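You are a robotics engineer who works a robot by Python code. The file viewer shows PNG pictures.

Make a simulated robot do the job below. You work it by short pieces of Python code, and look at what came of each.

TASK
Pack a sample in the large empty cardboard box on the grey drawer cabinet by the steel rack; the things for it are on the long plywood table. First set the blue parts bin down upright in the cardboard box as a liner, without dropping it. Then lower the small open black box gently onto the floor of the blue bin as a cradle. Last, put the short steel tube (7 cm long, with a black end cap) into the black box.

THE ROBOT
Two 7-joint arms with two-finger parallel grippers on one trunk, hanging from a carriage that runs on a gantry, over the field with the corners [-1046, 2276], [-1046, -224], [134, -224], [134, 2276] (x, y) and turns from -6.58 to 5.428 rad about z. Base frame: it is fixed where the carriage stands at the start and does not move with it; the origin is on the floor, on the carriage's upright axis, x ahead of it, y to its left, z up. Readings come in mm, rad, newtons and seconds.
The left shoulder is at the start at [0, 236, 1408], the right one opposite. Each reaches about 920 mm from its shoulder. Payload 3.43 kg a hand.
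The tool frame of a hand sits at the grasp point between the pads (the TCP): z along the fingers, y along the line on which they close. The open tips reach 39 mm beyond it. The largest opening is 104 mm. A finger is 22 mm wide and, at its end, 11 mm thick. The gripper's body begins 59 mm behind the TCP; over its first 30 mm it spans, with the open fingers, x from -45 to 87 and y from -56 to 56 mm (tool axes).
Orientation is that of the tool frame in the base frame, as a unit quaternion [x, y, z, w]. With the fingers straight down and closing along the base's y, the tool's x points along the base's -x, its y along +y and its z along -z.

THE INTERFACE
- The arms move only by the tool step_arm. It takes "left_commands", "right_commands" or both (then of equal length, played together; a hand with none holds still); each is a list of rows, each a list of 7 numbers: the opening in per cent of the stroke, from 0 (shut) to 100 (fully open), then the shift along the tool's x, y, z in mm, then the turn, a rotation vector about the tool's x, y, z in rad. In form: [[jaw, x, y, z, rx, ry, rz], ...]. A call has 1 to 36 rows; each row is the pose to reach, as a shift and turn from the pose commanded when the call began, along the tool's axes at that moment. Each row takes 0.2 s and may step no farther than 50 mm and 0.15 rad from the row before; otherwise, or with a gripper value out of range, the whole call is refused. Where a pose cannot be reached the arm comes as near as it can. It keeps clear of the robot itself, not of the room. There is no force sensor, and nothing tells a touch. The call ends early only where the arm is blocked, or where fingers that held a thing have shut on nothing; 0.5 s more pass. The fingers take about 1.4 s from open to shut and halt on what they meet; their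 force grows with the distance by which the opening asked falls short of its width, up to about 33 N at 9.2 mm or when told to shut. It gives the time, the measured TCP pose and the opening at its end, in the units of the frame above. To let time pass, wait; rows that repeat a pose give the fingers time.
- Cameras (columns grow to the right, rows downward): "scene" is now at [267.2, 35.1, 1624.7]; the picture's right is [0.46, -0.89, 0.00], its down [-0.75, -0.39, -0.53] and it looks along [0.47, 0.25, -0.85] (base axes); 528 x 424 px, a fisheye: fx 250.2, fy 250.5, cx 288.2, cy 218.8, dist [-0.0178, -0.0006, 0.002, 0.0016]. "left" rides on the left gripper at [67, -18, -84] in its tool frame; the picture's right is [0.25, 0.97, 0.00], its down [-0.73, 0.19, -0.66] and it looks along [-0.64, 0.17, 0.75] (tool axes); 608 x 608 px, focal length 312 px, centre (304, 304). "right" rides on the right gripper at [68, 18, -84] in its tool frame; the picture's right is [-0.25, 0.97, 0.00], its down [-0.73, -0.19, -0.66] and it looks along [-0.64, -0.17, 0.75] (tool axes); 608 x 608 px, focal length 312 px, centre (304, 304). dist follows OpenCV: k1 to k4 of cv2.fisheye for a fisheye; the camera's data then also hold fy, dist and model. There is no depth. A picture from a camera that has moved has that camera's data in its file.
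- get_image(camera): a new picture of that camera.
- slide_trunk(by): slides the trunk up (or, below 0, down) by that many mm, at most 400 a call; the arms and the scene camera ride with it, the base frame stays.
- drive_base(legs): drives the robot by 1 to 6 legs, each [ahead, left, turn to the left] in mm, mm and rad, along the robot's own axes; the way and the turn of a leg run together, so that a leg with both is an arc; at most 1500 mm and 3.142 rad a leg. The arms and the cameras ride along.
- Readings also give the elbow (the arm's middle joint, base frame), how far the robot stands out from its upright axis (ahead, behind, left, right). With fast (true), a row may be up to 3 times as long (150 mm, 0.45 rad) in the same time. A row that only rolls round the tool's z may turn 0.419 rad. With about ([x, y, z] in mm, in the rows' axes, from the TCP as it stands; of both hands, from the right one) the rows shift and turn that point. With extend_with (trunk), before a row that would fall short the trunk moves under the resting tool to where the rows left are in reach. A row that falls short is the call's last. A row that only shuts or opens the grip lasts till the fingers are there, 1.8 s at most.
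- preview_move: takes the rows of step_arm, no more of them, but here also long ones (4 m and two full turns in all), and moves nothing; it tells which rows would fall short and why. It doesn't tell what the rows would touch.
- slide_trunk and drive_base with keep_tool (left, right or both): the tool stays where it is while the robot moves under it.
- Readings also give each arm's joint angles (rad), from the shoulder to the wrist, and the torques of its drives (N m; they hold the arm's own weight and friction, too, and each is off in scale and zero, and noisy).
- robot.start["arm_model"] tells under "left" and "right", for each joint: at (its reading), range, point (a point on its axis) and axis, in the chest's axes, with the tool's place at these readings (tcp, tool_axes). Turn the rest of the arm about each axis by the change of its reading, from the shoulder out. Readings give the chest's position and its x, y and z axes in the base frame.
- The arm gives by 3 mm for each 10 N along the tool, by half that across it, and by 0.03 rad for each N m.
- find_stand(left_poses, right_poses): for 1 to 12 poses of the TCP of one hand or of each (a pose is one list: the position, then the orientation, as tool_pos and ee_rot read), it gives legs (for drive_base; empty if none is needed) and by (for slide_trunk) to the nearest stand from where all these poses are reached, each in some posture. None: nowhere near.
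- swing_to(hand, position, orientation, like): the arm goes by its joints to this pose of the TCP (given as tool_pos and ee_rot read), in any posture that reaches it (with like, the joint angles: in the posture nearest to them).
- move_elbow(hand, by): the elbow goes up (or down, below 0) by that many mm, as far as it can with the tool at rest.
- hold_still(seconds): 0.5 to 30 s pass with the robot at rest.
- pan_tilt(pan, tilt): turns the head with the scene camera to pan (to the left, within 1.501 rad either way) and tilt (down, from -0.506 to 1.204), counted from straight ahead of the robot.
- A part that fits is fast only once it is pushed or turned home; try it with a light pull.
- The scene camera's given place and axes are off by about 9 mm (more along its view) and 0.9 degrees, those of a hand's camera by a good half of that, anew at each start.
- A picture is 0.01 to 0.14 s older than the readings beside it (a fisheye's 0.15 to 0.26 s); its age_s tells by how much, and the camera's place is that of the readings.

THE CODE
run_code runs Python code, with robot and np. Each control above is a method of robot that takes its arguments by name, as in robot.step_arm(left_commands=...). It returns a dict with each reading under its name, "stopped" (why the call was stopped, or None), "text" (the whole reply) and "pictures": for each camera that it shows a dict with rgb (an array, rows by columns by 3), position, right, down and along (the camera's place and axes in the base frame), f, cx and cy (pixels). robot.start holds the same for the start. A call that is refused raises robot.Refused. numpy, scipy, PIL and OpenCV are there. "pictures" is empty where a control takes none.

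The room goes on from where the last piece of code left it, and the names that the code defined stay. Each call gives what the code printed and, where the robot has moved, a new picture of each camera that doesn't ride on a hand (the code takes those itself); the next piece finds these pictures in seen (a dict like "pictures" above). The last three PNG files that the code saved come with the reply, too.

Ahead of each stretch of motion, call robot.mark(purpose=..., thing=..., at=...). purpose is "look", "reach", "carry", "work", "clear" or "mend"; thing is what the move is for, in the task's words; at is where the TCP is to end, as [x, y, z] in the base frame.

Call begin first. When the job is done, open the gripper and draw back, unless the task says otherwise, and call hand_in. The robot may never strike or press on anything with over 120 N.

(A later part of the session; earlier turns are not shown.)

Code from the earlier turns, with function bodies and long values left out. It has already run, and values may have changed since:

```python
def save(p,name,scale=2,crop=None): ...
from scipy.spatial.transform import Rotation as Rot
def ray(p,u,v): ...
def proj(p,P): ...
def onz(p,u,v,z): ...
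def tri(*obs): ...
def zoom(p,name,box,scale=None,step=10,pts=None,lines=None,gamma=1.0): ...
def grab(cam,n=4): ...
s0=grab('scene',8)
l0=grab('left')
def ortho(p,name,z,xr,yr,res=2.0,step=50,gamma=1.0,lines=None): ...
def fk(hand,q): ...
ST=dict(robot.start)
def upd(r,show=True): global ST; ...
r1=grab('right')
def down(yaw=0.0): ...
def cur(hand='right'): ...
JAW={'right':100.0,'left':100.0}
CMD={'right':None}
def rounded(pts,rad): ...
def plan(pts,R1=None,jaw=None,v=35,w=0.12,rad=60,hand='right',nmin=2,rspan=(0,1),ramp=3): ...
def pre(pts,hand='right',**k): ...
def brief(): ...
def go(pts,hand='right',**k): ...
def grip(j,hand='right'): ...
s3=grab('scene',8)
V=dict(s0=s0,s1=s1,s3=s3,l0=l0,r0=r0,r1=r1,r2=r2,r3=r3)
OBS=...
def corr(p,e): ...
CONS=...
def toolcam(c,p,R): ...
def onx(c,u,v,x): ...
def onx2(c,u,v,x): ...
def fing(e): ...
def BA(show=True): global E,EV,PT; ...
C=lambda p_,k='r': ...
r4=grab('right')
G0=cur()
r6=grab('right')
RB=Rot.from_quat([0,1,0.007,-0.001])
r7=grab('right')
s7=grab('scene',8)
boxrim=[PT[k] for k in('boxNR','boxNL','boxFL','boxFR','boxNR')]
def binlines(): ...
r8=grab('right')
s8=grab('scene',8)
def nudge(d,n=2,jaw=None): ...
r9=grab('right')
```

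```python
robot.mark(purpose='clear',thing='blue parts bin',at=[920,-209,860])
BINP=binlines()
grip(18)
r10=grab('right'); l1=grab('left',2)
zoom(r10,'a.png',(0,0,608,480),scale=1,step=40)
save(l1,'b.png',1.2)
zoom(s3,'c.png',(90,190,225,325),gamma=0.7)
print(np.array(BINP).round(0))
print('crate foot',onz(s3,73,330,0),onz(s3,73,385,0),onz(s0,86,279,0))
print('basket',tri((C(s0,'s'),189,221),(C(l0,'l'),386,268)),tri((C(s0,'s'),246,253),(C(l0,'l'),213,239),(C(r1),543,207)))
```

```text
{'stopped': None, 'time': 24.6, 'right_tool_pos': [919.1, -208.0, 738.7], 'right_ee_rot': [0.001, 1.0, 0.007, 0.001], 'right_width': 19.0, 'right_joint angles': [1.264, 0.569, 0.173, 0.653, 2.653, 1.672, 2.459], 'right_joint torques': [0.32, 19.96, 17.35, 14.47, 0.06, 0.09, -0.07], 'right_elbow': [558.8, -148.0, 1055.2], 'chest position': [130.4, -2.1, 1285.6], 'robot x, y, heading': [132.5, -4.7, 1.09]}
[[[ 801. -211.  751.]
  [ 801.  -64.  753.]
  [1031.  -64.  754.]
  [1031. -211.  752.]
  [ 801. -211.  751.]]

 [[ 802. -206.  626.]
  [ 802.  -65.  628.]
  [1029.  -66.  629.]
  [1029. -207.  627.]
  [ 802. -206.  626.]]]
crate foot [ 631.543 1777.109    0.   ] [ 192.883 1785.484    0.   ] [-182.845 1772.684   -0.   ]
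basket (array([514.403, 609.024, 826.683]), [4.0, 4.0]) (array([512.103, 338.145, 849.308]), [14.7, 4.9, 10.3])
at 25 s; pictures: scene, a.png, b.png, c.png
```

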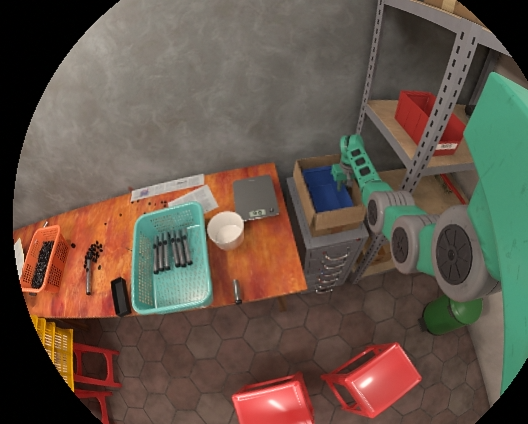

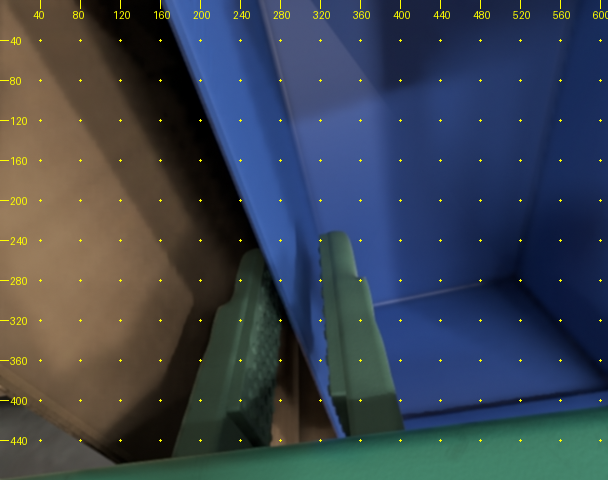

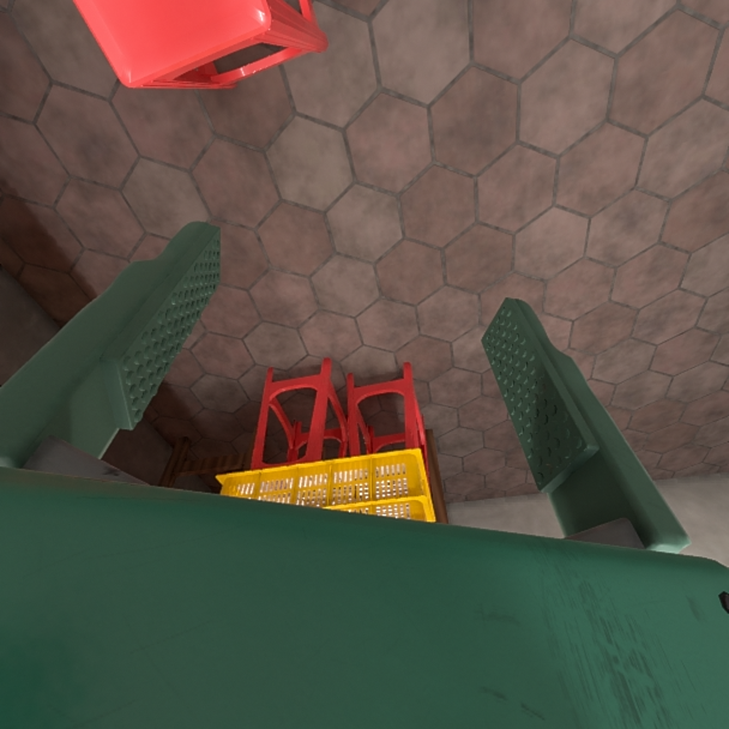

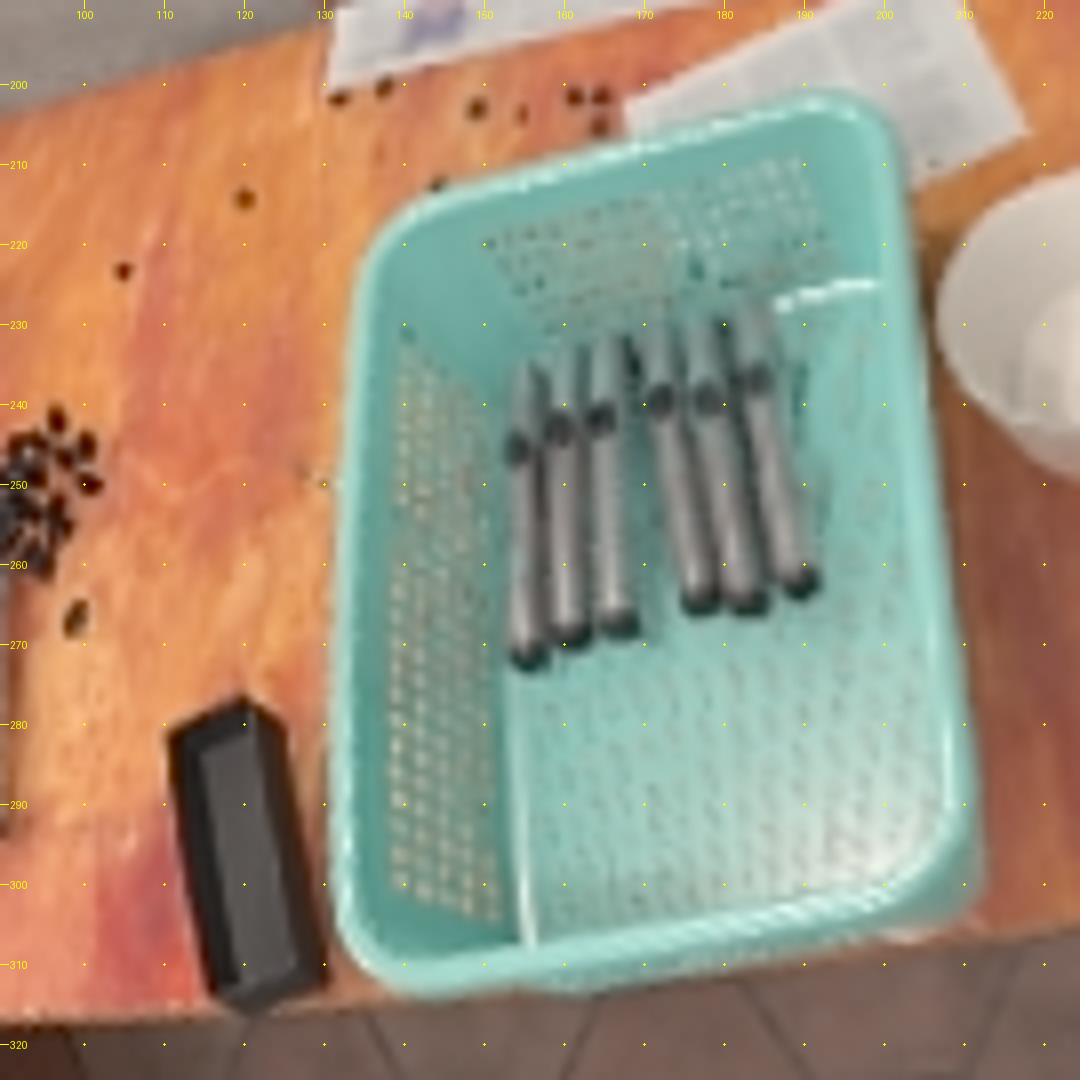

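```python
cs=C(s3,'s')
for z in (745,752):
    print([onz(cs,*uv,z).round(0) for uv in [(110.3,281),(120,276.3),(126,311.5),(115.5,313.5)]])
print('bottom',[onz(cs,*uv,720).round(0) for uv in [(125,280),(130.5,312.5),(120.5,316.5)]])
print(tri((cs,120,276.3),(C(l0,'l'),400.5,322)),onz(C(l0,'l'),397,311,720),onz(C(l0,'l'),410,258,720))
ortho(cs,'a.png',748,(480,760),(560,860),res=3,gamma=0.7)
Dy=620
pre([[919,-208,860],[850,-140,930],[597,722-Dy,930]],R1=down(0.36),rspan=(0.2,1))
pre([[919,-208,860],[850,-140,930],[597,722-Dy,930],[597,722-Dy,760]],R1=down(0.36),rspan=(0.15,0.75))
```

```text
[array([661., 787., 745.]), array([676., 737., 745.]), array([533., 699., 745.]), array([528., 750., 745.])]
[array([658., 781., 752.]), array([673., 732., 752.]), array([531., 694., 752.]), array([526., 745., 752.])]
bottom [array([670., 728., 720.]), array([536., 695., 720.]), array([523., 744., 720.])]
(array([667.587, 723.916, 762.243]), [0.2, 0.2]) [673.44  728.856 720.   ] [539.768 691.743 720.   ]
20 rows: every row is in reach
24 rows: every row is in reach
at 25 s; pictures: scene, a.png
```

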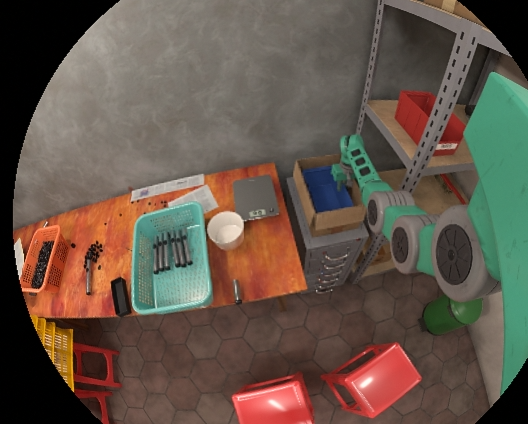

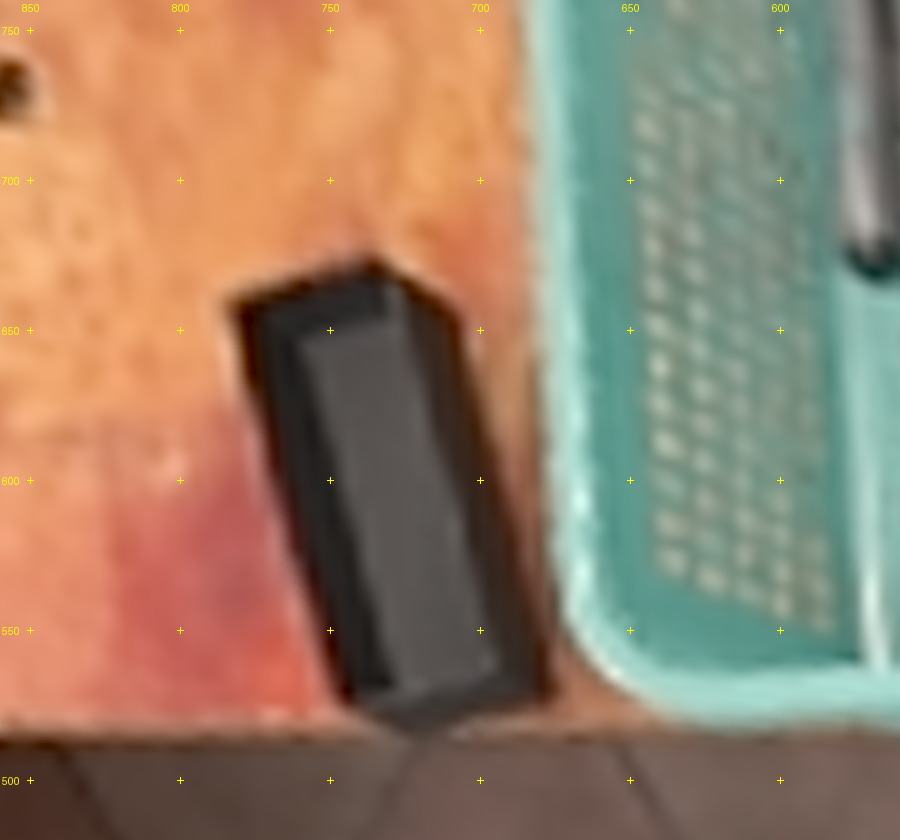

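```python
def drive_to(x,y):
    X,Y,h=ST['robot x, y, heading']; d=np.array([x-X,y-Y])
    r=upd(robot.drive_base(legs=[[float(d@[np.cos(h),np.sin(h)]),float(d@[-np.sin(h),np.cos(h)]),0.0]]),False); brief(); return r
def go2(pts,jaw,j_from,hand='right',**k):
    rows,c,j=plan(pts,hand=hand,**k); n=len(rows); j0=JAW[hand]
    for i,row in enumerate(rows): row[0]=float(j0+(jaw-j0)*np.clip((i+1-j_from)/max(1,n-2-j_from),0,1))
    r=upd(robot.step_arm(**{hand+'_commands':rows}),False); JAW[hand]=jaw; CMD[hand]=None
    if r['stopped'] or np.linalg.norm(cur(hand)[0]-c[0])>6: print(r['text'])
    else: brief()
    return r
r=go2([[919,-208,870],[850,-140,930],[575,728-Dy,930]],jaw=78,j_from=7,R1=down(0.26),rspan=(0.25,1),v=42,rad=50)
if not r['stopped']:
    s10=grab('scene',8); r11=grab('right')
    robot.mark(purpose='reach',thing='small open black box',at=[594,733,762])
    drive_to(131,-4.7+Dy)
    r12=grab('right'); s12=grab('scene',8)
    zoom(C(s10,'s'),'a.png',(270,120,410,260),lines=[boxrim]+BINP[:1])
    zoom(C(r11),'b.png',(0,0,608,480),scale=2,step=40,lines=[boxrim]+BINP[:1])
    zoom(r12,'c.png',(0,0,608,480),scale=2,step=40,gamma=0.7)
```

```text
{'stopped': None, 'time': 28.5, 'right_tool_pos': [573.5, 105.6, 932.8], 'right_ee_rot': [-0.13, 0.992, -0.001, 0.002], 'right_width': 81.2, 'right_joint angles': [0.344, -0.648, 0.806, 1.887, 1.895, 2.803, 2.384], 'right_joint torques': [0.96, 7.49, 13.53, 13.52, 0.15, 0.21, -0.16], 'right_elbow': [313.0, -133.3, 1005.0], 'chest position': [130.8, -0.5, 1289.5], 'robot x, y, heading': [132.5, -4.7, 1.09]}
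{'stopped': None, 'time': 32.2, 'right_tool_pos': [575.3, 722.3, 932.8], 'right_ee_rot': [-0.124, 0.992, 0.0, 0.002], 'right_width': 81.2, 'right_joint angles': [0.346, -0.644, 0.805, 1.887, 1.899, 2.801, 2.384], 'right_joint torques': [0.93, 7.44, 13.57, 13.59, 0.04, 0.15, -0.11], 'right_elbow': [316.0, 487.8, 1007.7], 'chest position': [130.2, 620.9, 1289.5], 'robot x, y, heading': [131.5, 619.7, 1.077]}
at 32 s; pictures: scene, a.png, b.png, c.png
```

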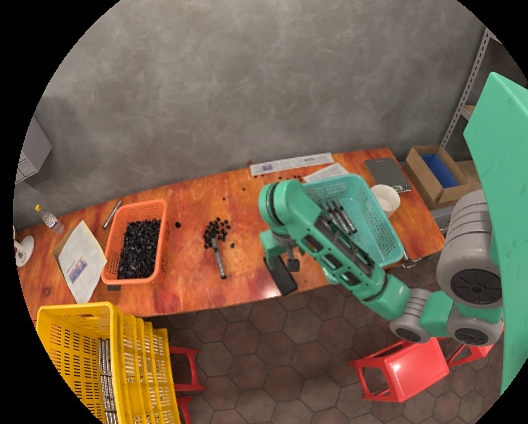

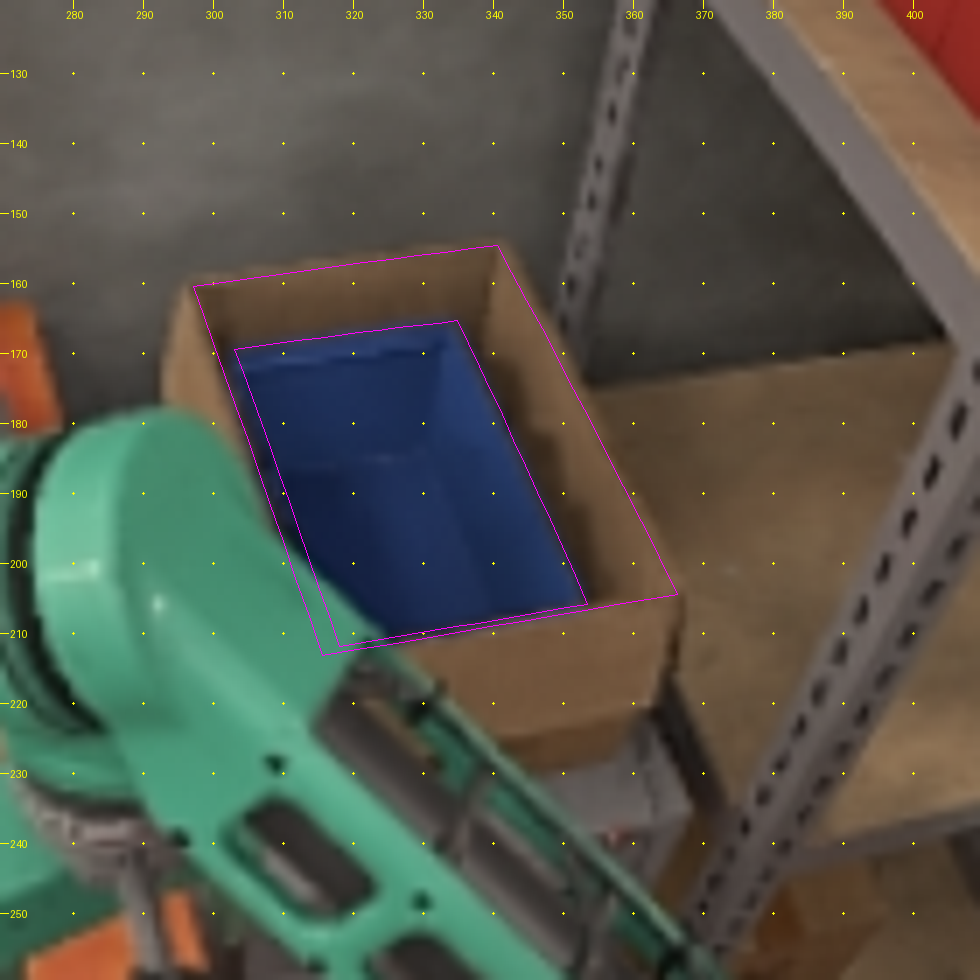

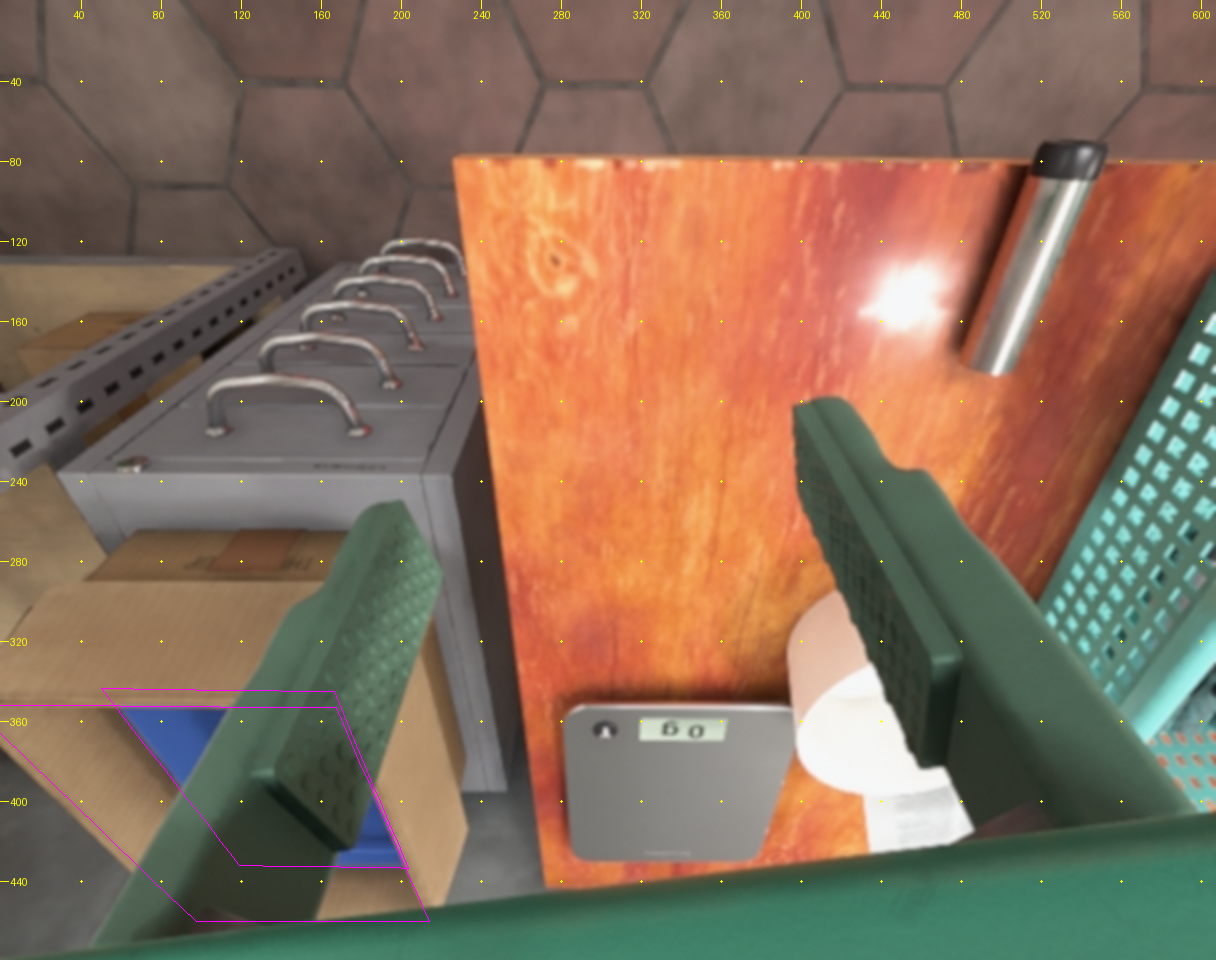

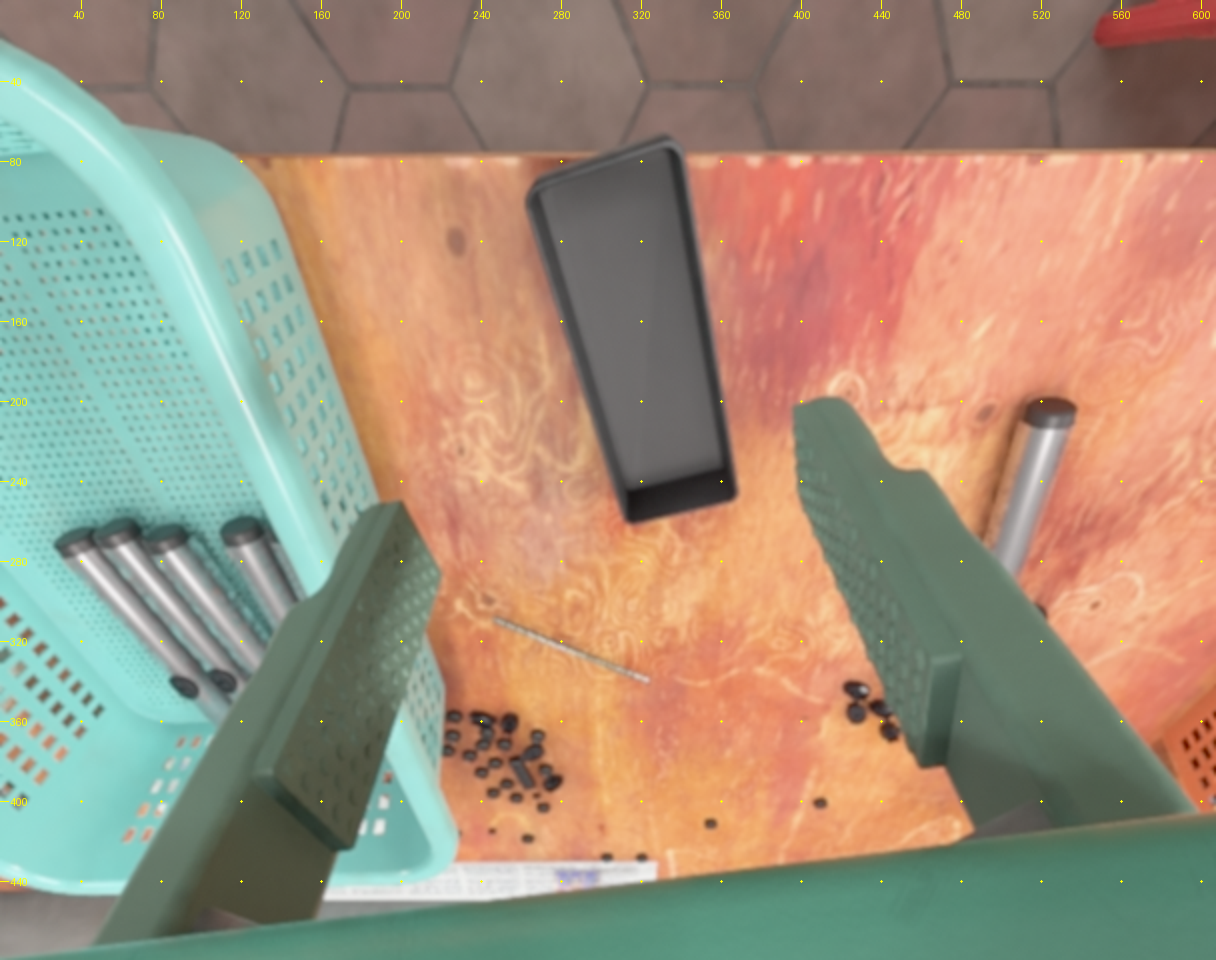

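```python
print('basket rim',[onz(C(r12),*uv,830).round(0) for uv in [(110,130),(166,280)]])
upd(robot.slide_trunk(by=-70),False); brief()
r13=grab('right'); s13=grab('scene',8)
zoom(r12,'a.png',(220,50,420,280),gamma=0.6)
zoom(r13,'b.png',(200,50,460,350),gamma=0.6)
zoom(r13,'c.png',(0,0,608,480),scale=2,step=40,gamma=0.8)
```

```text
basket rim [array([543., 624., 830.]), array([642., 625., 830.])]
{'stopped': None, 'time': 33.7, 'right_tool_pos': [574.9, 721.8, 862.5], 'right_ee_rot': [-0.124, 0.992, 0.0, 0.002], 'right_width': 81.2, 'right_joint angles': [0.347, -0.625, 0.768, 1.904, 1.894, 2.808, 2.377], 'right_joint torques': [0.32, 7.63, 12.89, 14.05, 0.14, 0.05, -0.03], 'right_elbow': [312.1, 487.3, 935.8], 'chest position': [130.0, 620.3, 1222.2], 'robot x, y, heading': [131.5, 620.1, 1.077]}
at 34 s; pictures: scene, a.png, b.png, c.png
```

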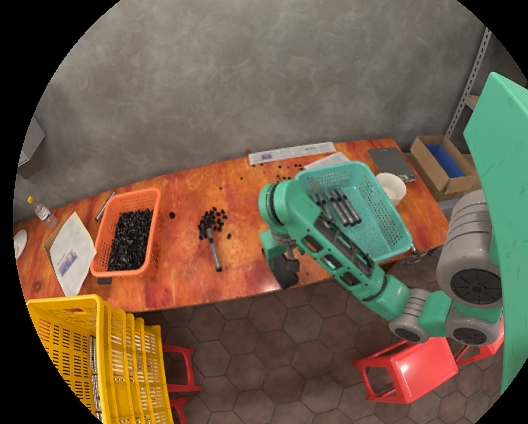

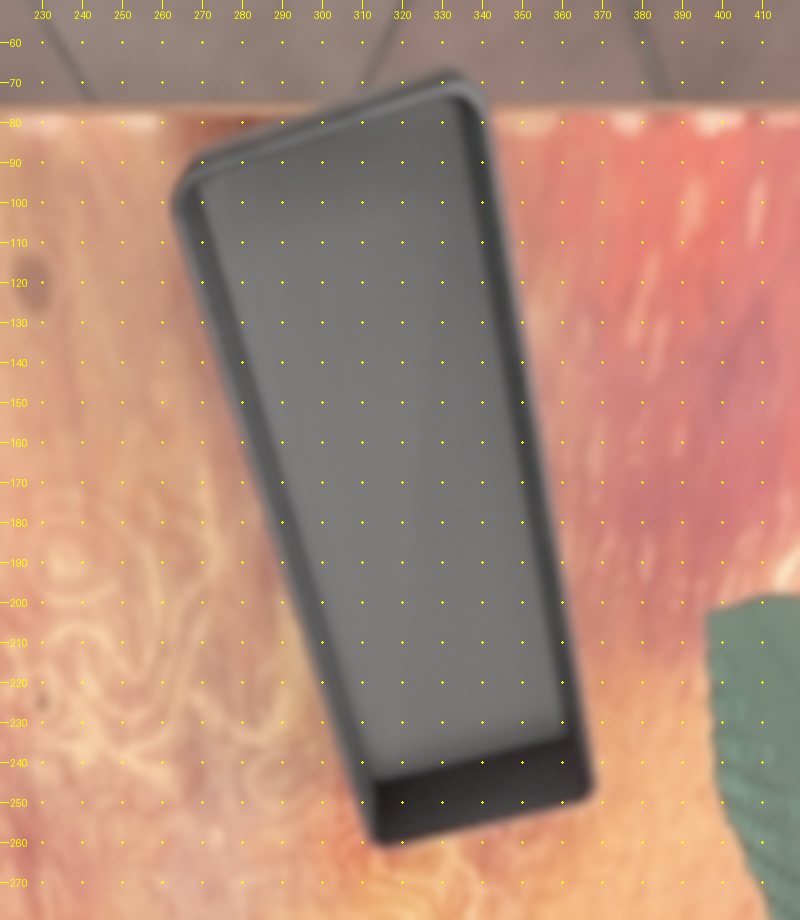

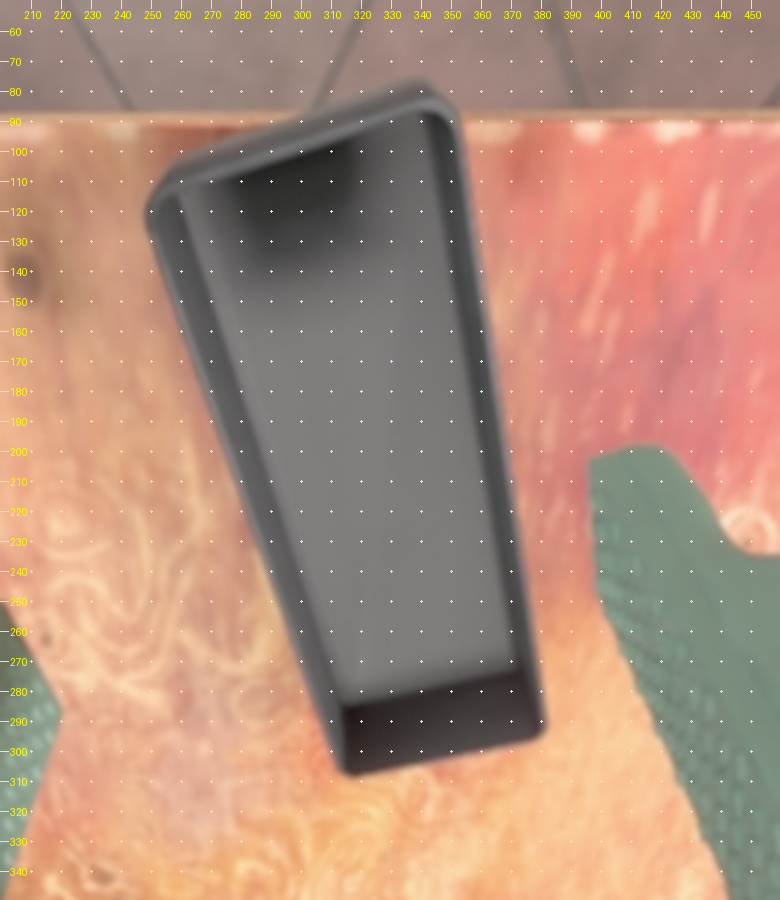

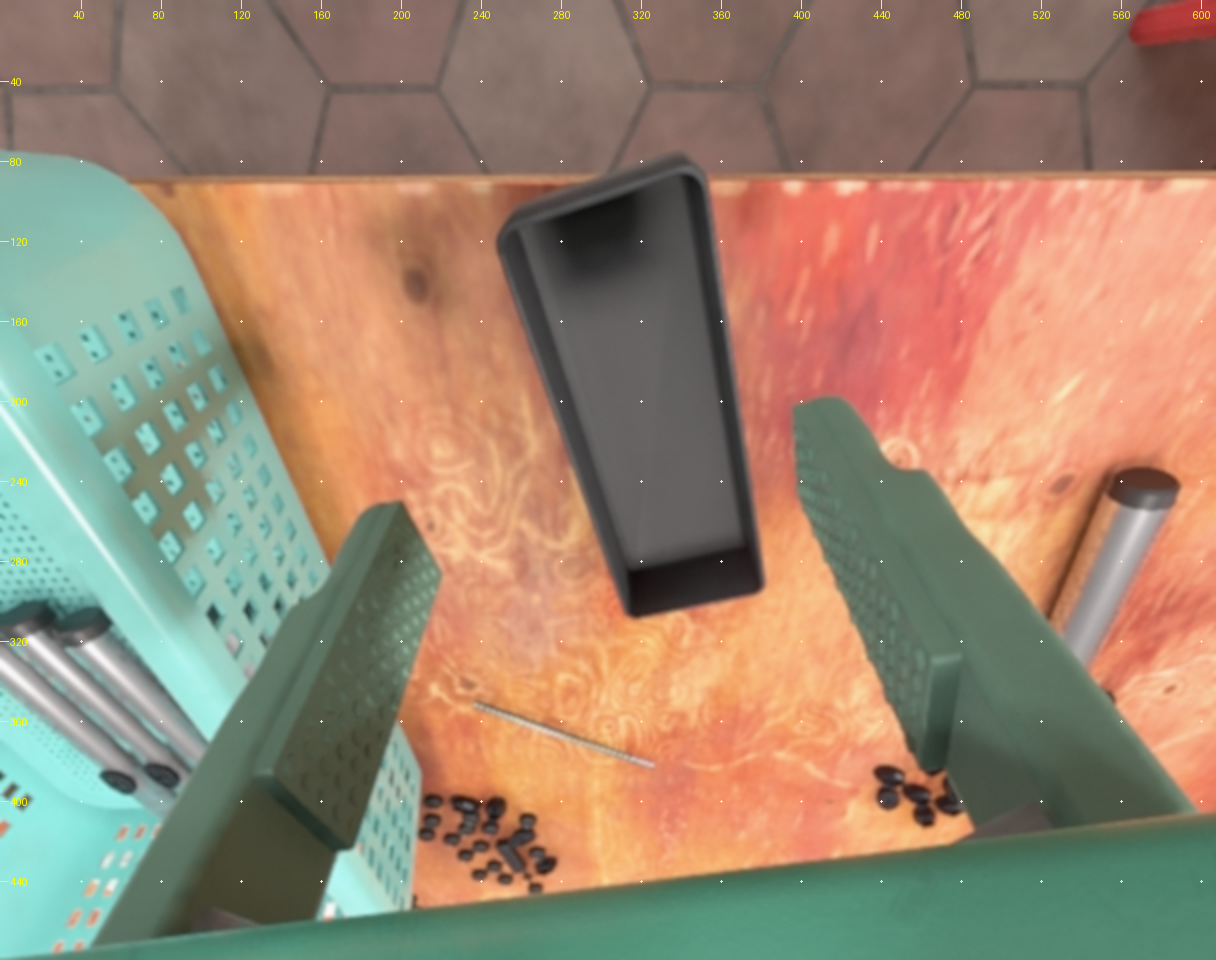

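```python
V.update(r11=r11,r12=r12,r13=r13,r4=r4,r6=r6)
OBS['tabNR']['r11']=(225.5,79); OBS['cabNR'].update(r11=(29,235),r4=(27,266.5),r6=(82,217)); OBS['cabNL']['r11']=(225,236.5)
OBS['cabFL']['r11']=(253,395); OBS['lock'].update(r11=(65,232),r4=(66,251.5),r6=(114.5,204)); OBS['boxNRb'].update(r11=(67.5,264.5),r4=(79,292.5),r6=(124.5,241))
OBS['boxNR']['r6']=(59,322.5); OBS['boxNL']['r6']=(235,284); OBS['boxFR']['r6']=(189,442); OBS['flapL'].update(r4=(210,291),r6=(241,224))
OBS['binflFL']['r4']=(515,276)
OBS['tubecap']['r11']=(534.5,78); OBS['tubeend']['r11']=(493.5,180)
OBS['blkFR']=dict(r12=(313,262),r13=(313,309.5),l0=(400.5,322),s3=(120,276.3))
OBS['blkFL']=dict(r12=(369,248.5),r13=(382.5,294.5),s3=(110.3,281))
OBS['blkflFR']=dict(r12=(313.5,244.5),r13=(314,285))
OBS['blkflFL']=dict(r12=(361,233),r13=(371,272))
OBS['knot']=dict(r12=(227.5,120),r13=(207,141.5),l0=(389.5,262.5))
OBS['pin1']=dict(r12=(323.5,339.5),r13=(326.5,382.5),l0=(377.5,355.5))
OBS['pin2']=dict(r12=(246,308.5),r13=(236.5,351))
CONS+= [('blkFR','blkFL',2),('blkflFR','blkflFL',2),('knot','tabNR',2),('knot','pin1',2),('pin1','pin2',2)]
BA()
zt=PT['blkFR'][2]
ortho(C(r13),'a.png',zt,(500,700),(640,820),res=5,step=20,gamma=0.7)
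```

```text
rms 0.577255276434649
{'s': array([  1.967,   0.829, -13.606,  -0.002,  -0.   ,   0.007]), 'l': array([ 1.087, -0.032, -1.718,  0.001,  0.001, -0.   ]), 'r': array([ 2.079, -2.221,  1.115,  0.004, -0.   ,  0.002])}
tabNR [530.9  46.6 717.1] [1.3 1.1 3.2]
tabFR [1140.5   44.6  717.2] [3.6 1.7 3.2]
binflFL [780.8 196.5 727. ] [2.3 1.5 4. ]
binflFR [780.1  63.8 727. ] [2.2 1.  4.1]
binlipL [779.1 197.  837.5] [2.8 1.9 3.9]
binFL [787.6 205.  843.9] [1.8 1.  3.1]
binFR [788.4  57.  844.3] [1.9 0.8 3.2]
cabNR [ 722.8 -283.5  616.5] [1.6 2.  3.4]
cabNL [724.5  -4.9 616.8] [1.5 1.1 3.4]
cabFL [1122.4   -6.5  616.9] [3.4 1.8 3.5]
lock [ 721.2 -234.9  606.9] [1.6 1.9 3.5]
boxNR [ 772.3 -246.2  787.2] [1.6 1.7 3.1]
boxNL [773.8 -44.1 787. ] [1.6 1.1 3.3]
boxFL [1056.2  -44.4  786.8] [3.4 1.9 3.4]
boxFR [1056.2 -245.3  786.8] [3.7 2.7 3.5]
boxNLb [770.2 -41.8 617.5] [1.7 1.3 3.5]
boxNRb [ 770.1 -250.   618.2] [1.8 2.1 3.5]
flapL [751.2 -43.1 704.6] [2.2 1.8 4.7]
paper1 [940.7 315.3 717.3] [2.6 1.7 3.3]
paper2 [1080.2  362.1  717.3] [3.8 2.4 3.4]
paper3 [1159.9  386.   717.5] [4.7 2.7 3.6]
tubecap [527.9 276.3 732.7] [1.3 1.1 3.3]
tubeend [603.  276.7 732.8] [1.4 1.1 3.3]
blkFR [676.5 732.7 752.1] [2.7 1.1 3.9]
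blkFL [661.6 786.9 751.9] [2.6 1.4 3.9]
blkflFR [676.2 734.1 719.5] [5.  1.2 7.4]
blkflFL [662.6 783.6 719.4] [4.6 2.  7.4]
knot [558.8 661.5 717.1] [1.4 1.1 3.2]
pin1 [828.4 751.1 717.2] [3.2 1.5 3.3]
pin2 [769.1 649.8 717.1] [3.  1.5 3.4]
at 34 s; pictures: a.png
```

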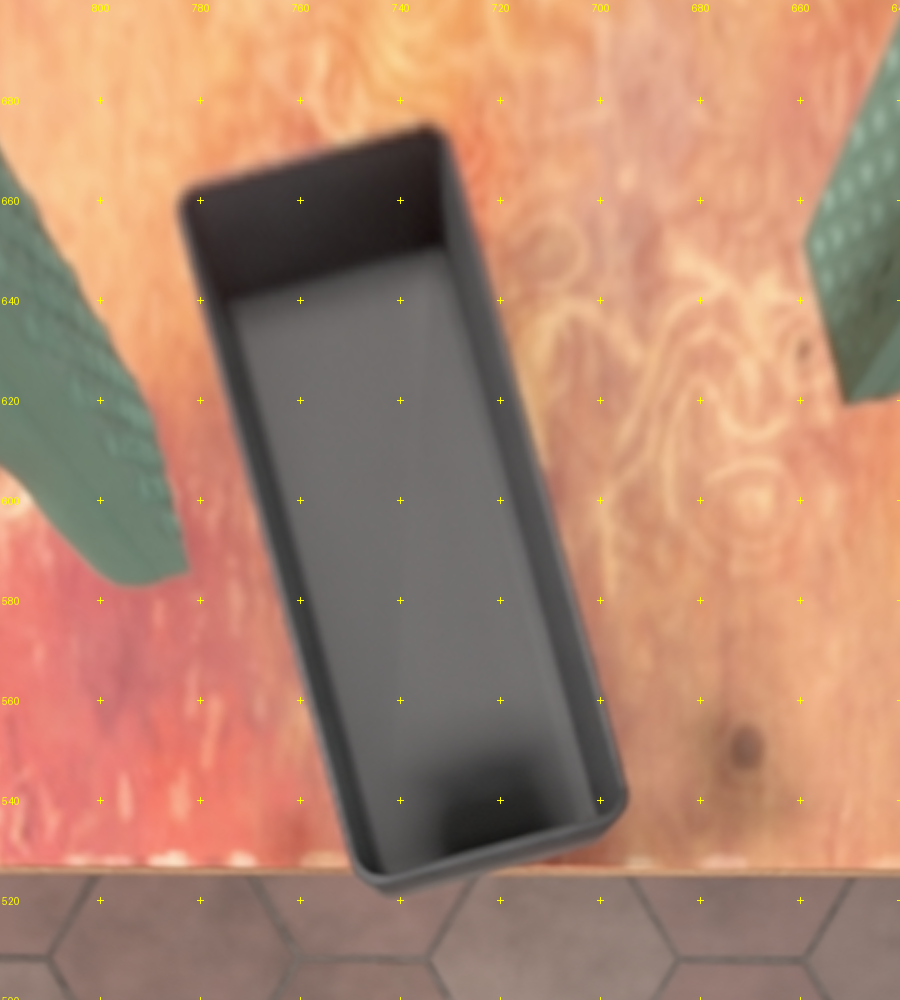

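```python
robot.mark(purpose='reach',thing='small open black box',at=[599,739.4,761])
go([[599,739.4,815],[599,739.4,761]],R1=down(0.265),v=22,rad=25)
r14=grab('right')
ortho(C(r14),'a.png',zt,(500,700),(640,820),res=5,step=20,gamma=0.7)
zoom(r14,'b.png',(0,0,608,480),scale=2,step=40,gamma=0.8)
```

```text
{'stopped': None, 'time': 35.7, 'right_tool_pos': [598.6, 742.1, 760.2], 'right_ee_rot': [-0.133, 0.991, -0.003, -0.001], 'right_width': 81.2, 'right_joint angles': [0.351, -0.375, 0.361, 1.855, 2.271, 2.342, 2.735], 'right_joint torques': [-0.07, 8.45, 12.91, 14.69, 0.14, 0.06, -0.11], 'right_elbow': [318.7, 494.9, 910.8], 'chest position': [129.9, 620.2, 1222.2], 'robot x, y, heading': [131.5, 620.1, 1.077]}
at 36 s; pictures: scene, a.png, b.png
```

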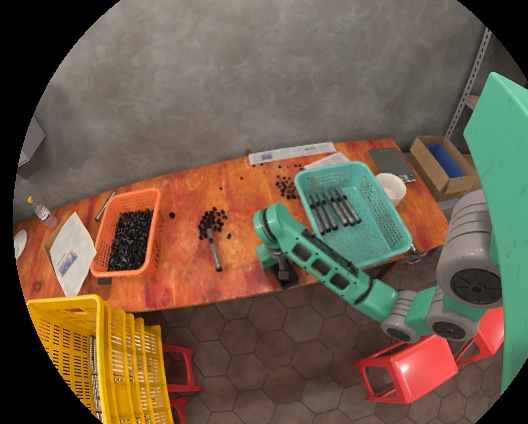

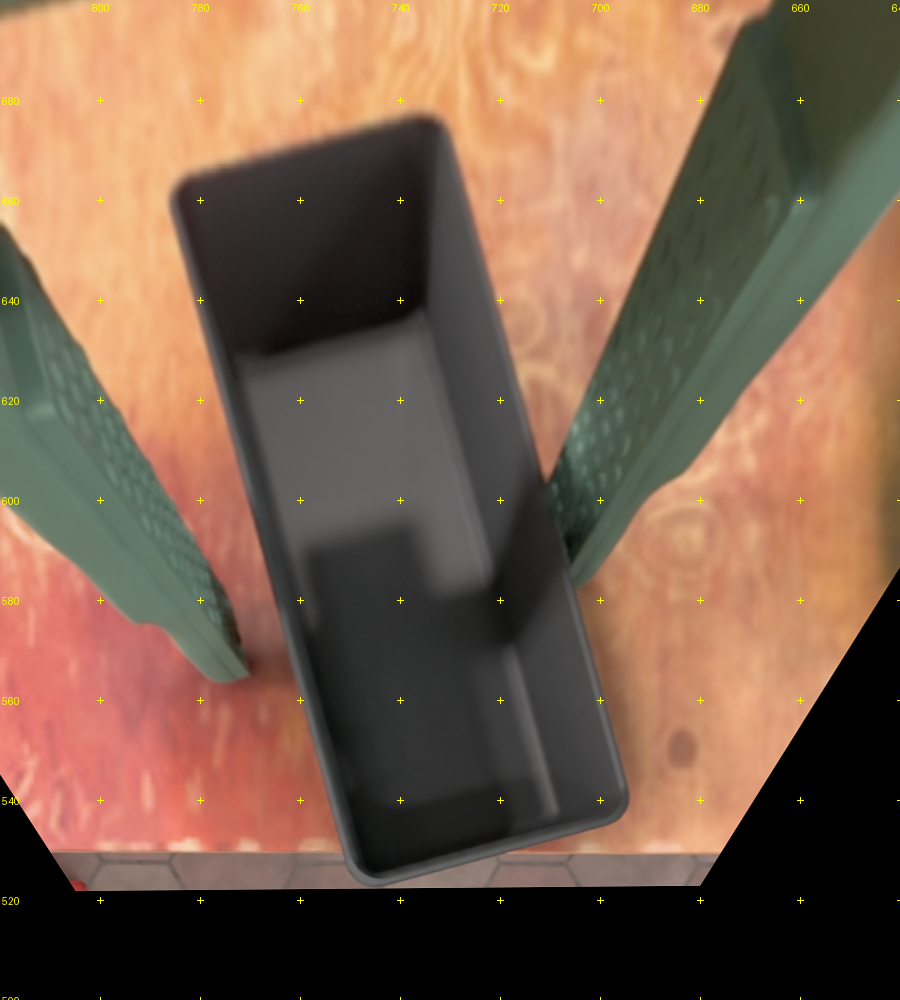

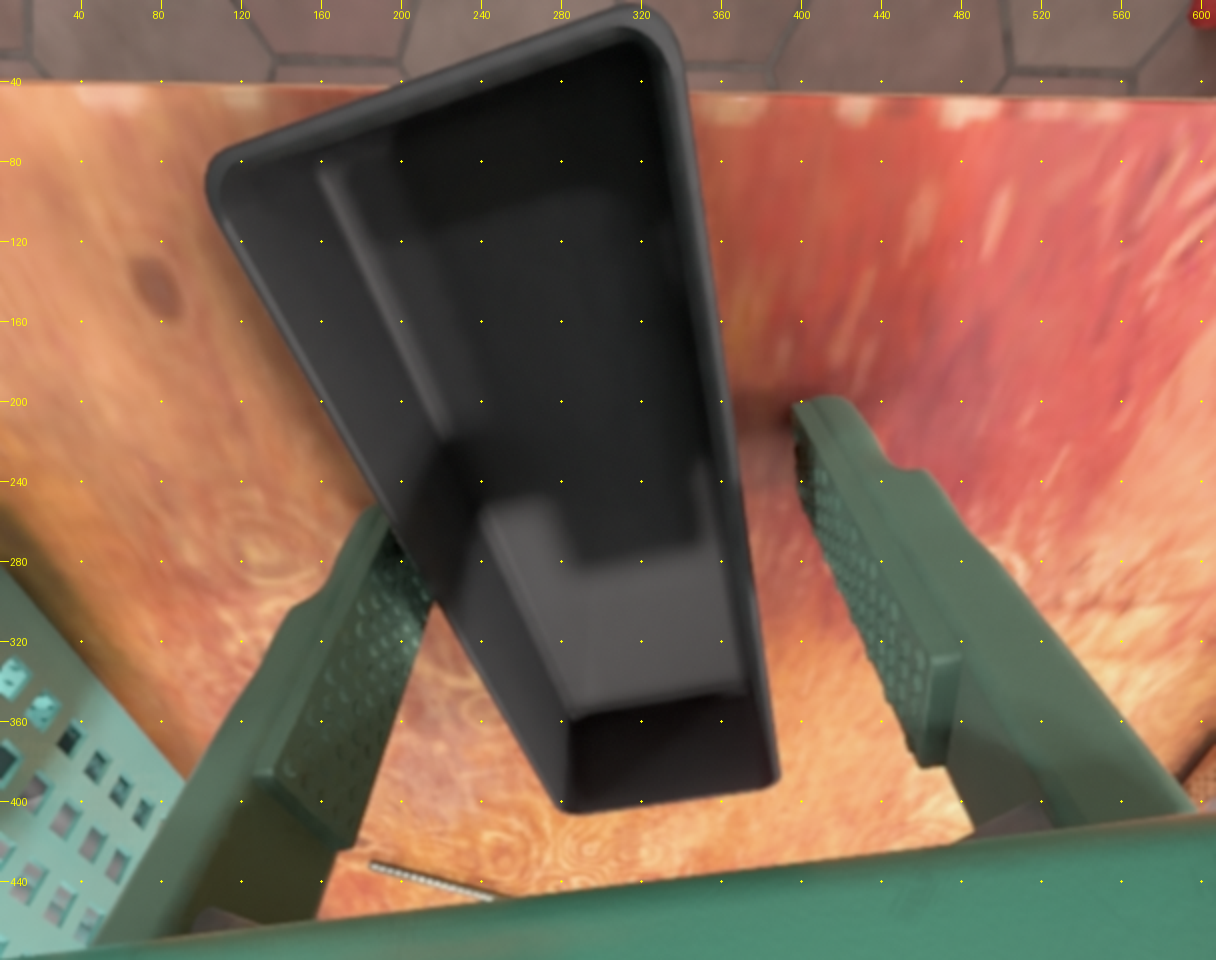

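```python
grip(45)
G1=cur(); r15=grab('right'); zoom(r15,'b.png',(0,0,608,480),scale=2,step=40,gamma=0.8)
def prev_abs(poses):
    p0,R0=cur(); rows=[[JAW['right']]+list(map(float,R0.inv().apply(np.array(p,float)-p0)))+list(map(float,(R0.inv()*R).as_rotvec())) for p,R in poses]
    return robot.preview_move(right_commands=rows)['text']
for y0 in (100,140,180,220):
    s=620-y0
    print(y0,prev_abs([([599,740,880],down(.26)),([912,-137+s,900],down(0)),([912,-137+s,660],down(0)),([912,-137+s,880],down(0)),([565,276+s,880],down(0)),([565,276+s,750],down(0))]))
```

```text
{'stopped': None, 'time': 36.8, 'right_tool_pos': [598.9, 741.0, 760.8], 'right_ee_rot': [-0.133, 0.991, -0.003, -0.001], 'right_width': 57.9, 'right_joint angles': [0.353, -0.374, 0.361, 1.854, 2.271, 2.34, 2.733], 'right_joint torques': [0.63, 8.57, 12.56, 15.02, 0.1, 0.09, -0.09], 'right_elbow': [319.2, 496.6, 909.0], 'chest position': [130.0, 620.3, 1222.2], 'robot x, y, heading': [131.5, 620.1, 1.077]}
100 right hand would fall short: row 6 (row 6: joint 7 at its end (1 is at the shoulder); short by 38.0 mm and 0.0 rad; another posture of the arm reaches the last pose; with extend_with the robot looks for a place from which the rows are in reach)
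140 right hand would fall short: row 6 (row 6: joint 7 at its end (1 is at the shoulder); short by 22.0 mm and 0.0 rad; another posture of the arm reaches the last pose; with extend_with the robot looks for a place from which the rows are in reach)
180 right hand would fall short: row 6 (row 6: joint 7 at its end (1 is at the shoulder); short by 4.0 mm and 0.0 rad; another posture of the arm reaches the last pose; with extend_with the robot looks for a place from which the rows are in reach)
220 right hand would fall short: row 3 (row 3: the arm is stretched; short by 18.0 mm and 0.0 rad; another posture of the arm reaches the last pose; with extend_with the robot looks for a place from which the rows are in reach)
at 37 s; pictures: scene, b.png
```

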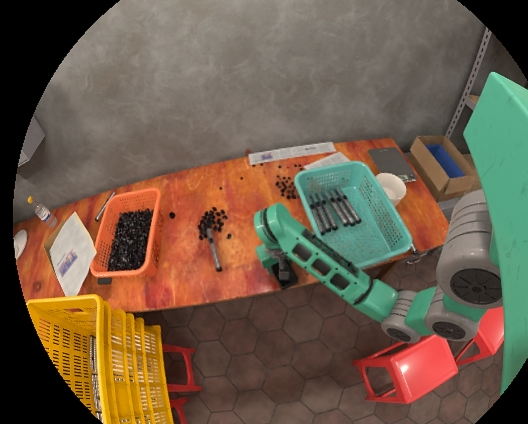

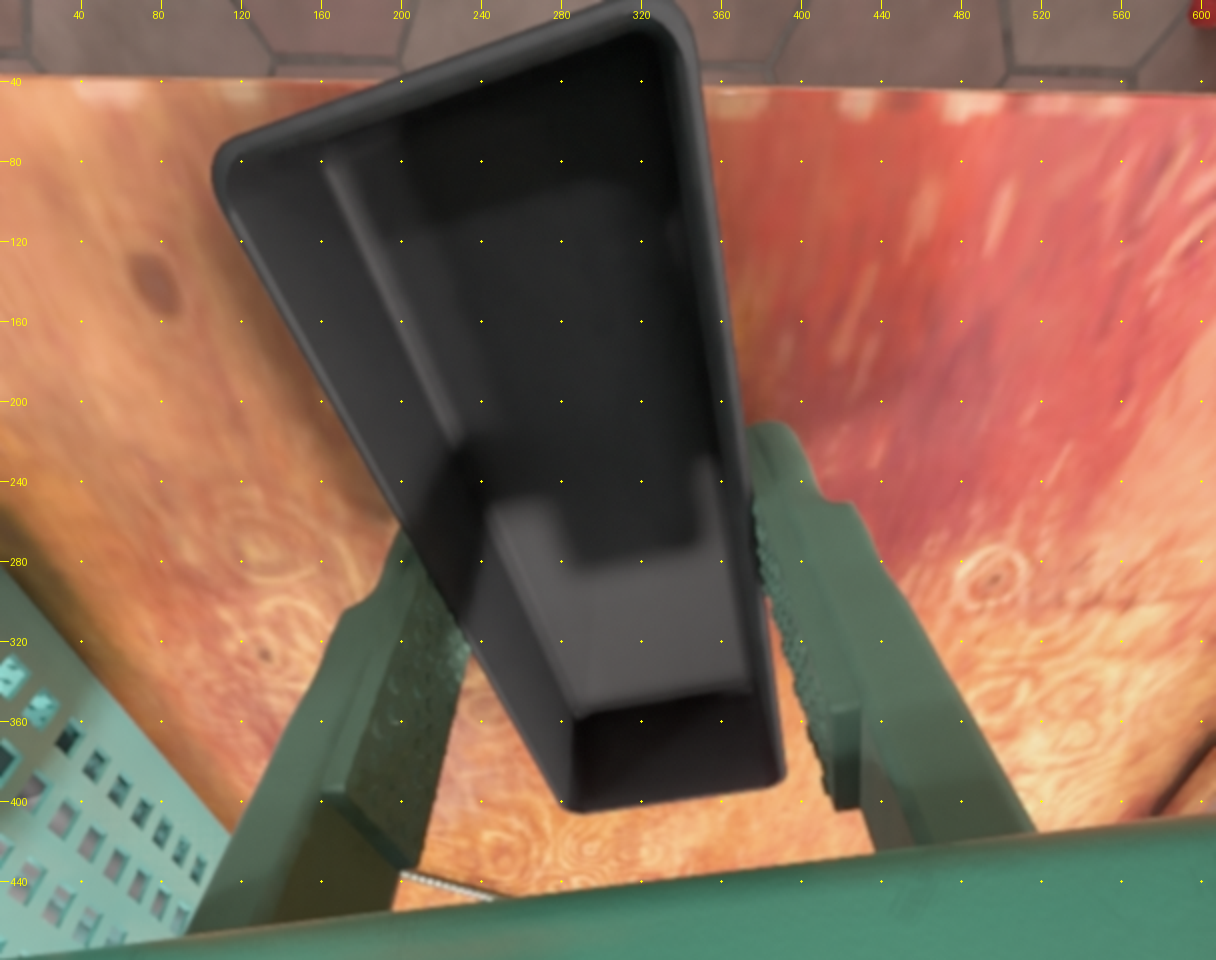

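```python
for dz in (40,70):
  for y0 in (150,180,210):
    s=620-y0
    print(dz,y0,prev_abs([([599,740,880],down(.26)),([914,-137+s,900],down(0)),([914,-137+s,655+dz],down(0)),([914,-137+s,860+dz],down(0)),([700,50+s,860+dz],down(0)),([565,276+s,820+dz],down(0)),([565,276+s,742+dz],down(0))])[:150])
```

```text
40 150 every row is in reach
40 180 every row is in reach
40 210 every row is in reach
70 150 every row is in reach
70 180 every row is in reach
70 210 every row is in reach
at 37 s; pictures: scene
```

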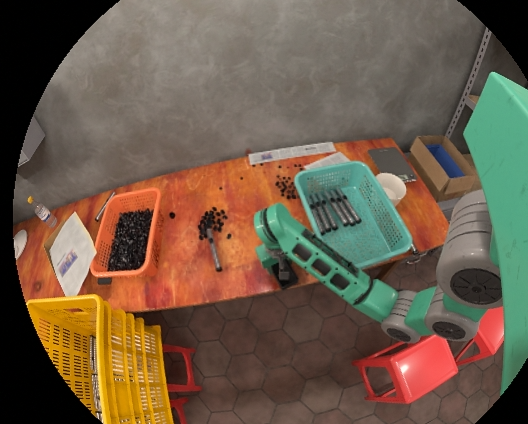

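```python
for z in (810,830,850):
    print(z,[onz(C(r12),*uv,z).round(0) for uv in [(110,130),(166,280)]],[onz(C(r13),*uv,z).round(0) for uv in [(0,170),(112,330)]])
print('cup',tri((C(r11),430,396),(C(r1),258,317)))
s=620-175
pre([[599,741,912],[914,-137+s,912]],R1=down(0),rspan=(0.15,1),v=40,rad=55)
```

```text
810 [array([547., 613., 810.]), array([656., 614., 810.])] [array([546., 600., 810.]), array([640., 607., 810.])]
830 [array([543., 625., 830.]), array([641., 625., 830.])] [array([540., 619., 830.]), array([619., 625., 830.])]
850 [array([539., 636., 850.]), array([626., 636., 850.])] [array([534., 638., 850.]), array([599., 643., 850.])]
cup (array([839.827, 279.303, 802.411]), [15.2, 15.2])
20 rows: every row is in reach
at 37 s; pictures: scene
```

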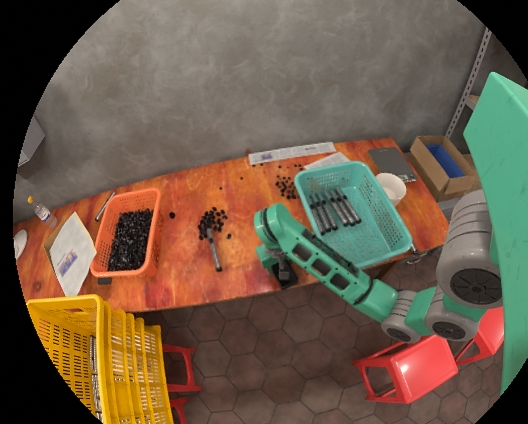

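```python
robot.mark(purpose='carry',thing='small open black box',at=[914,-137,672])
RK=Rot.from_euler('z',-0.265)*G1[1]
r=go([[599,741,918],[914,-137+s,918]],R1=RK,rspan=(0.15,1),v=40,rad=55)
if not r['stopped'] and ST['right_width']>50:
    drive_to(131.5,175)
r16=grab('right'); s16=grab('scene',8)
boxrim=[PT[k] for k in('boxNR','boxNL','boxFL','boxFR','boxNR')]
zoom(C(r16),'a.png',(0,0,608,480),scale=2,step=40,lines=[boxrim]+BINP[:1],gamma=0.8)
zoom(C(s16,'s'),'c.png',(300,70,460,250),lines=[boxrim]+BINP[:1])
```

```text
time: 41.3
left_tool_pos: [-88.5, 1122.5, 955.9]
left_ee_rot: [-0.514, 0.858, 0.0, 0.0]
left_width: 103.9
left_joint angles: [0.518, -0.717, 1.583, 1.201, 1.827, 2.88, 1.311]
left_joint torques: [1.48, 8.26, 15.57, 9.46, 0.04, -0.1, 0.1]
left_elbow: [-82.2, 774.4, 1025.9]
right_tool_pos: [912.0, 305.7, 913.2]
right_ee_rot: [-0.001, 1.0, 0.001, -0.002]
right_width: 57.9
right_joint angles: [1.421, 0.494, 0.675, 0.707, 2.229, 2.403, 1.883]
right_joint torques: [0.48, 22.11, 18.7, 14.93, 0.15, 0.14, -0.06]
right_elbow: [565.7, 429.2, 1051.1]
right joints allow a turn about the tool's z of: [1.222, -5.061]
trunk travel left (down, up): [-233.0, 407.0]
robot x, y, heading: [131.5, 620.1, 1.077]
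stands out: [396.0, 182.0, 495.0, 903.0]
chest position: [129.8, 620.5, 1222.2]
chest axes: [[0.472, 0.8816, 0.0001], [-0.8816, 0.472, 0.0003], [0.0002, -0.0002, 1.0]]
head pan, tilt: [-1.3, 0.977]
{'stopped': None, 'time': 44.1, 'right_tool_pos': [905.2, -141.5, 913.0], 'right_ee_rot': [0.0, 1.0, 0.001, -0.003], 'right_width': 57.9, 'right_joint angles': [1.421, 0.496, 0.674, 0.705, 2.229, 2.403, 1.883], 'right_joint torques': [0.56, 20.92, 19.47, 15.49, -0.05, 0.05, -0.09], 'right_elbow': [560.2, -19.4, 1050.0], 'chest position': [124.2, 177.4, 1222.4], 'robot x, y, heading': [126.6, 179.5, 1.074]}
at 44 s; pictures: scene, a.png, c.png
```

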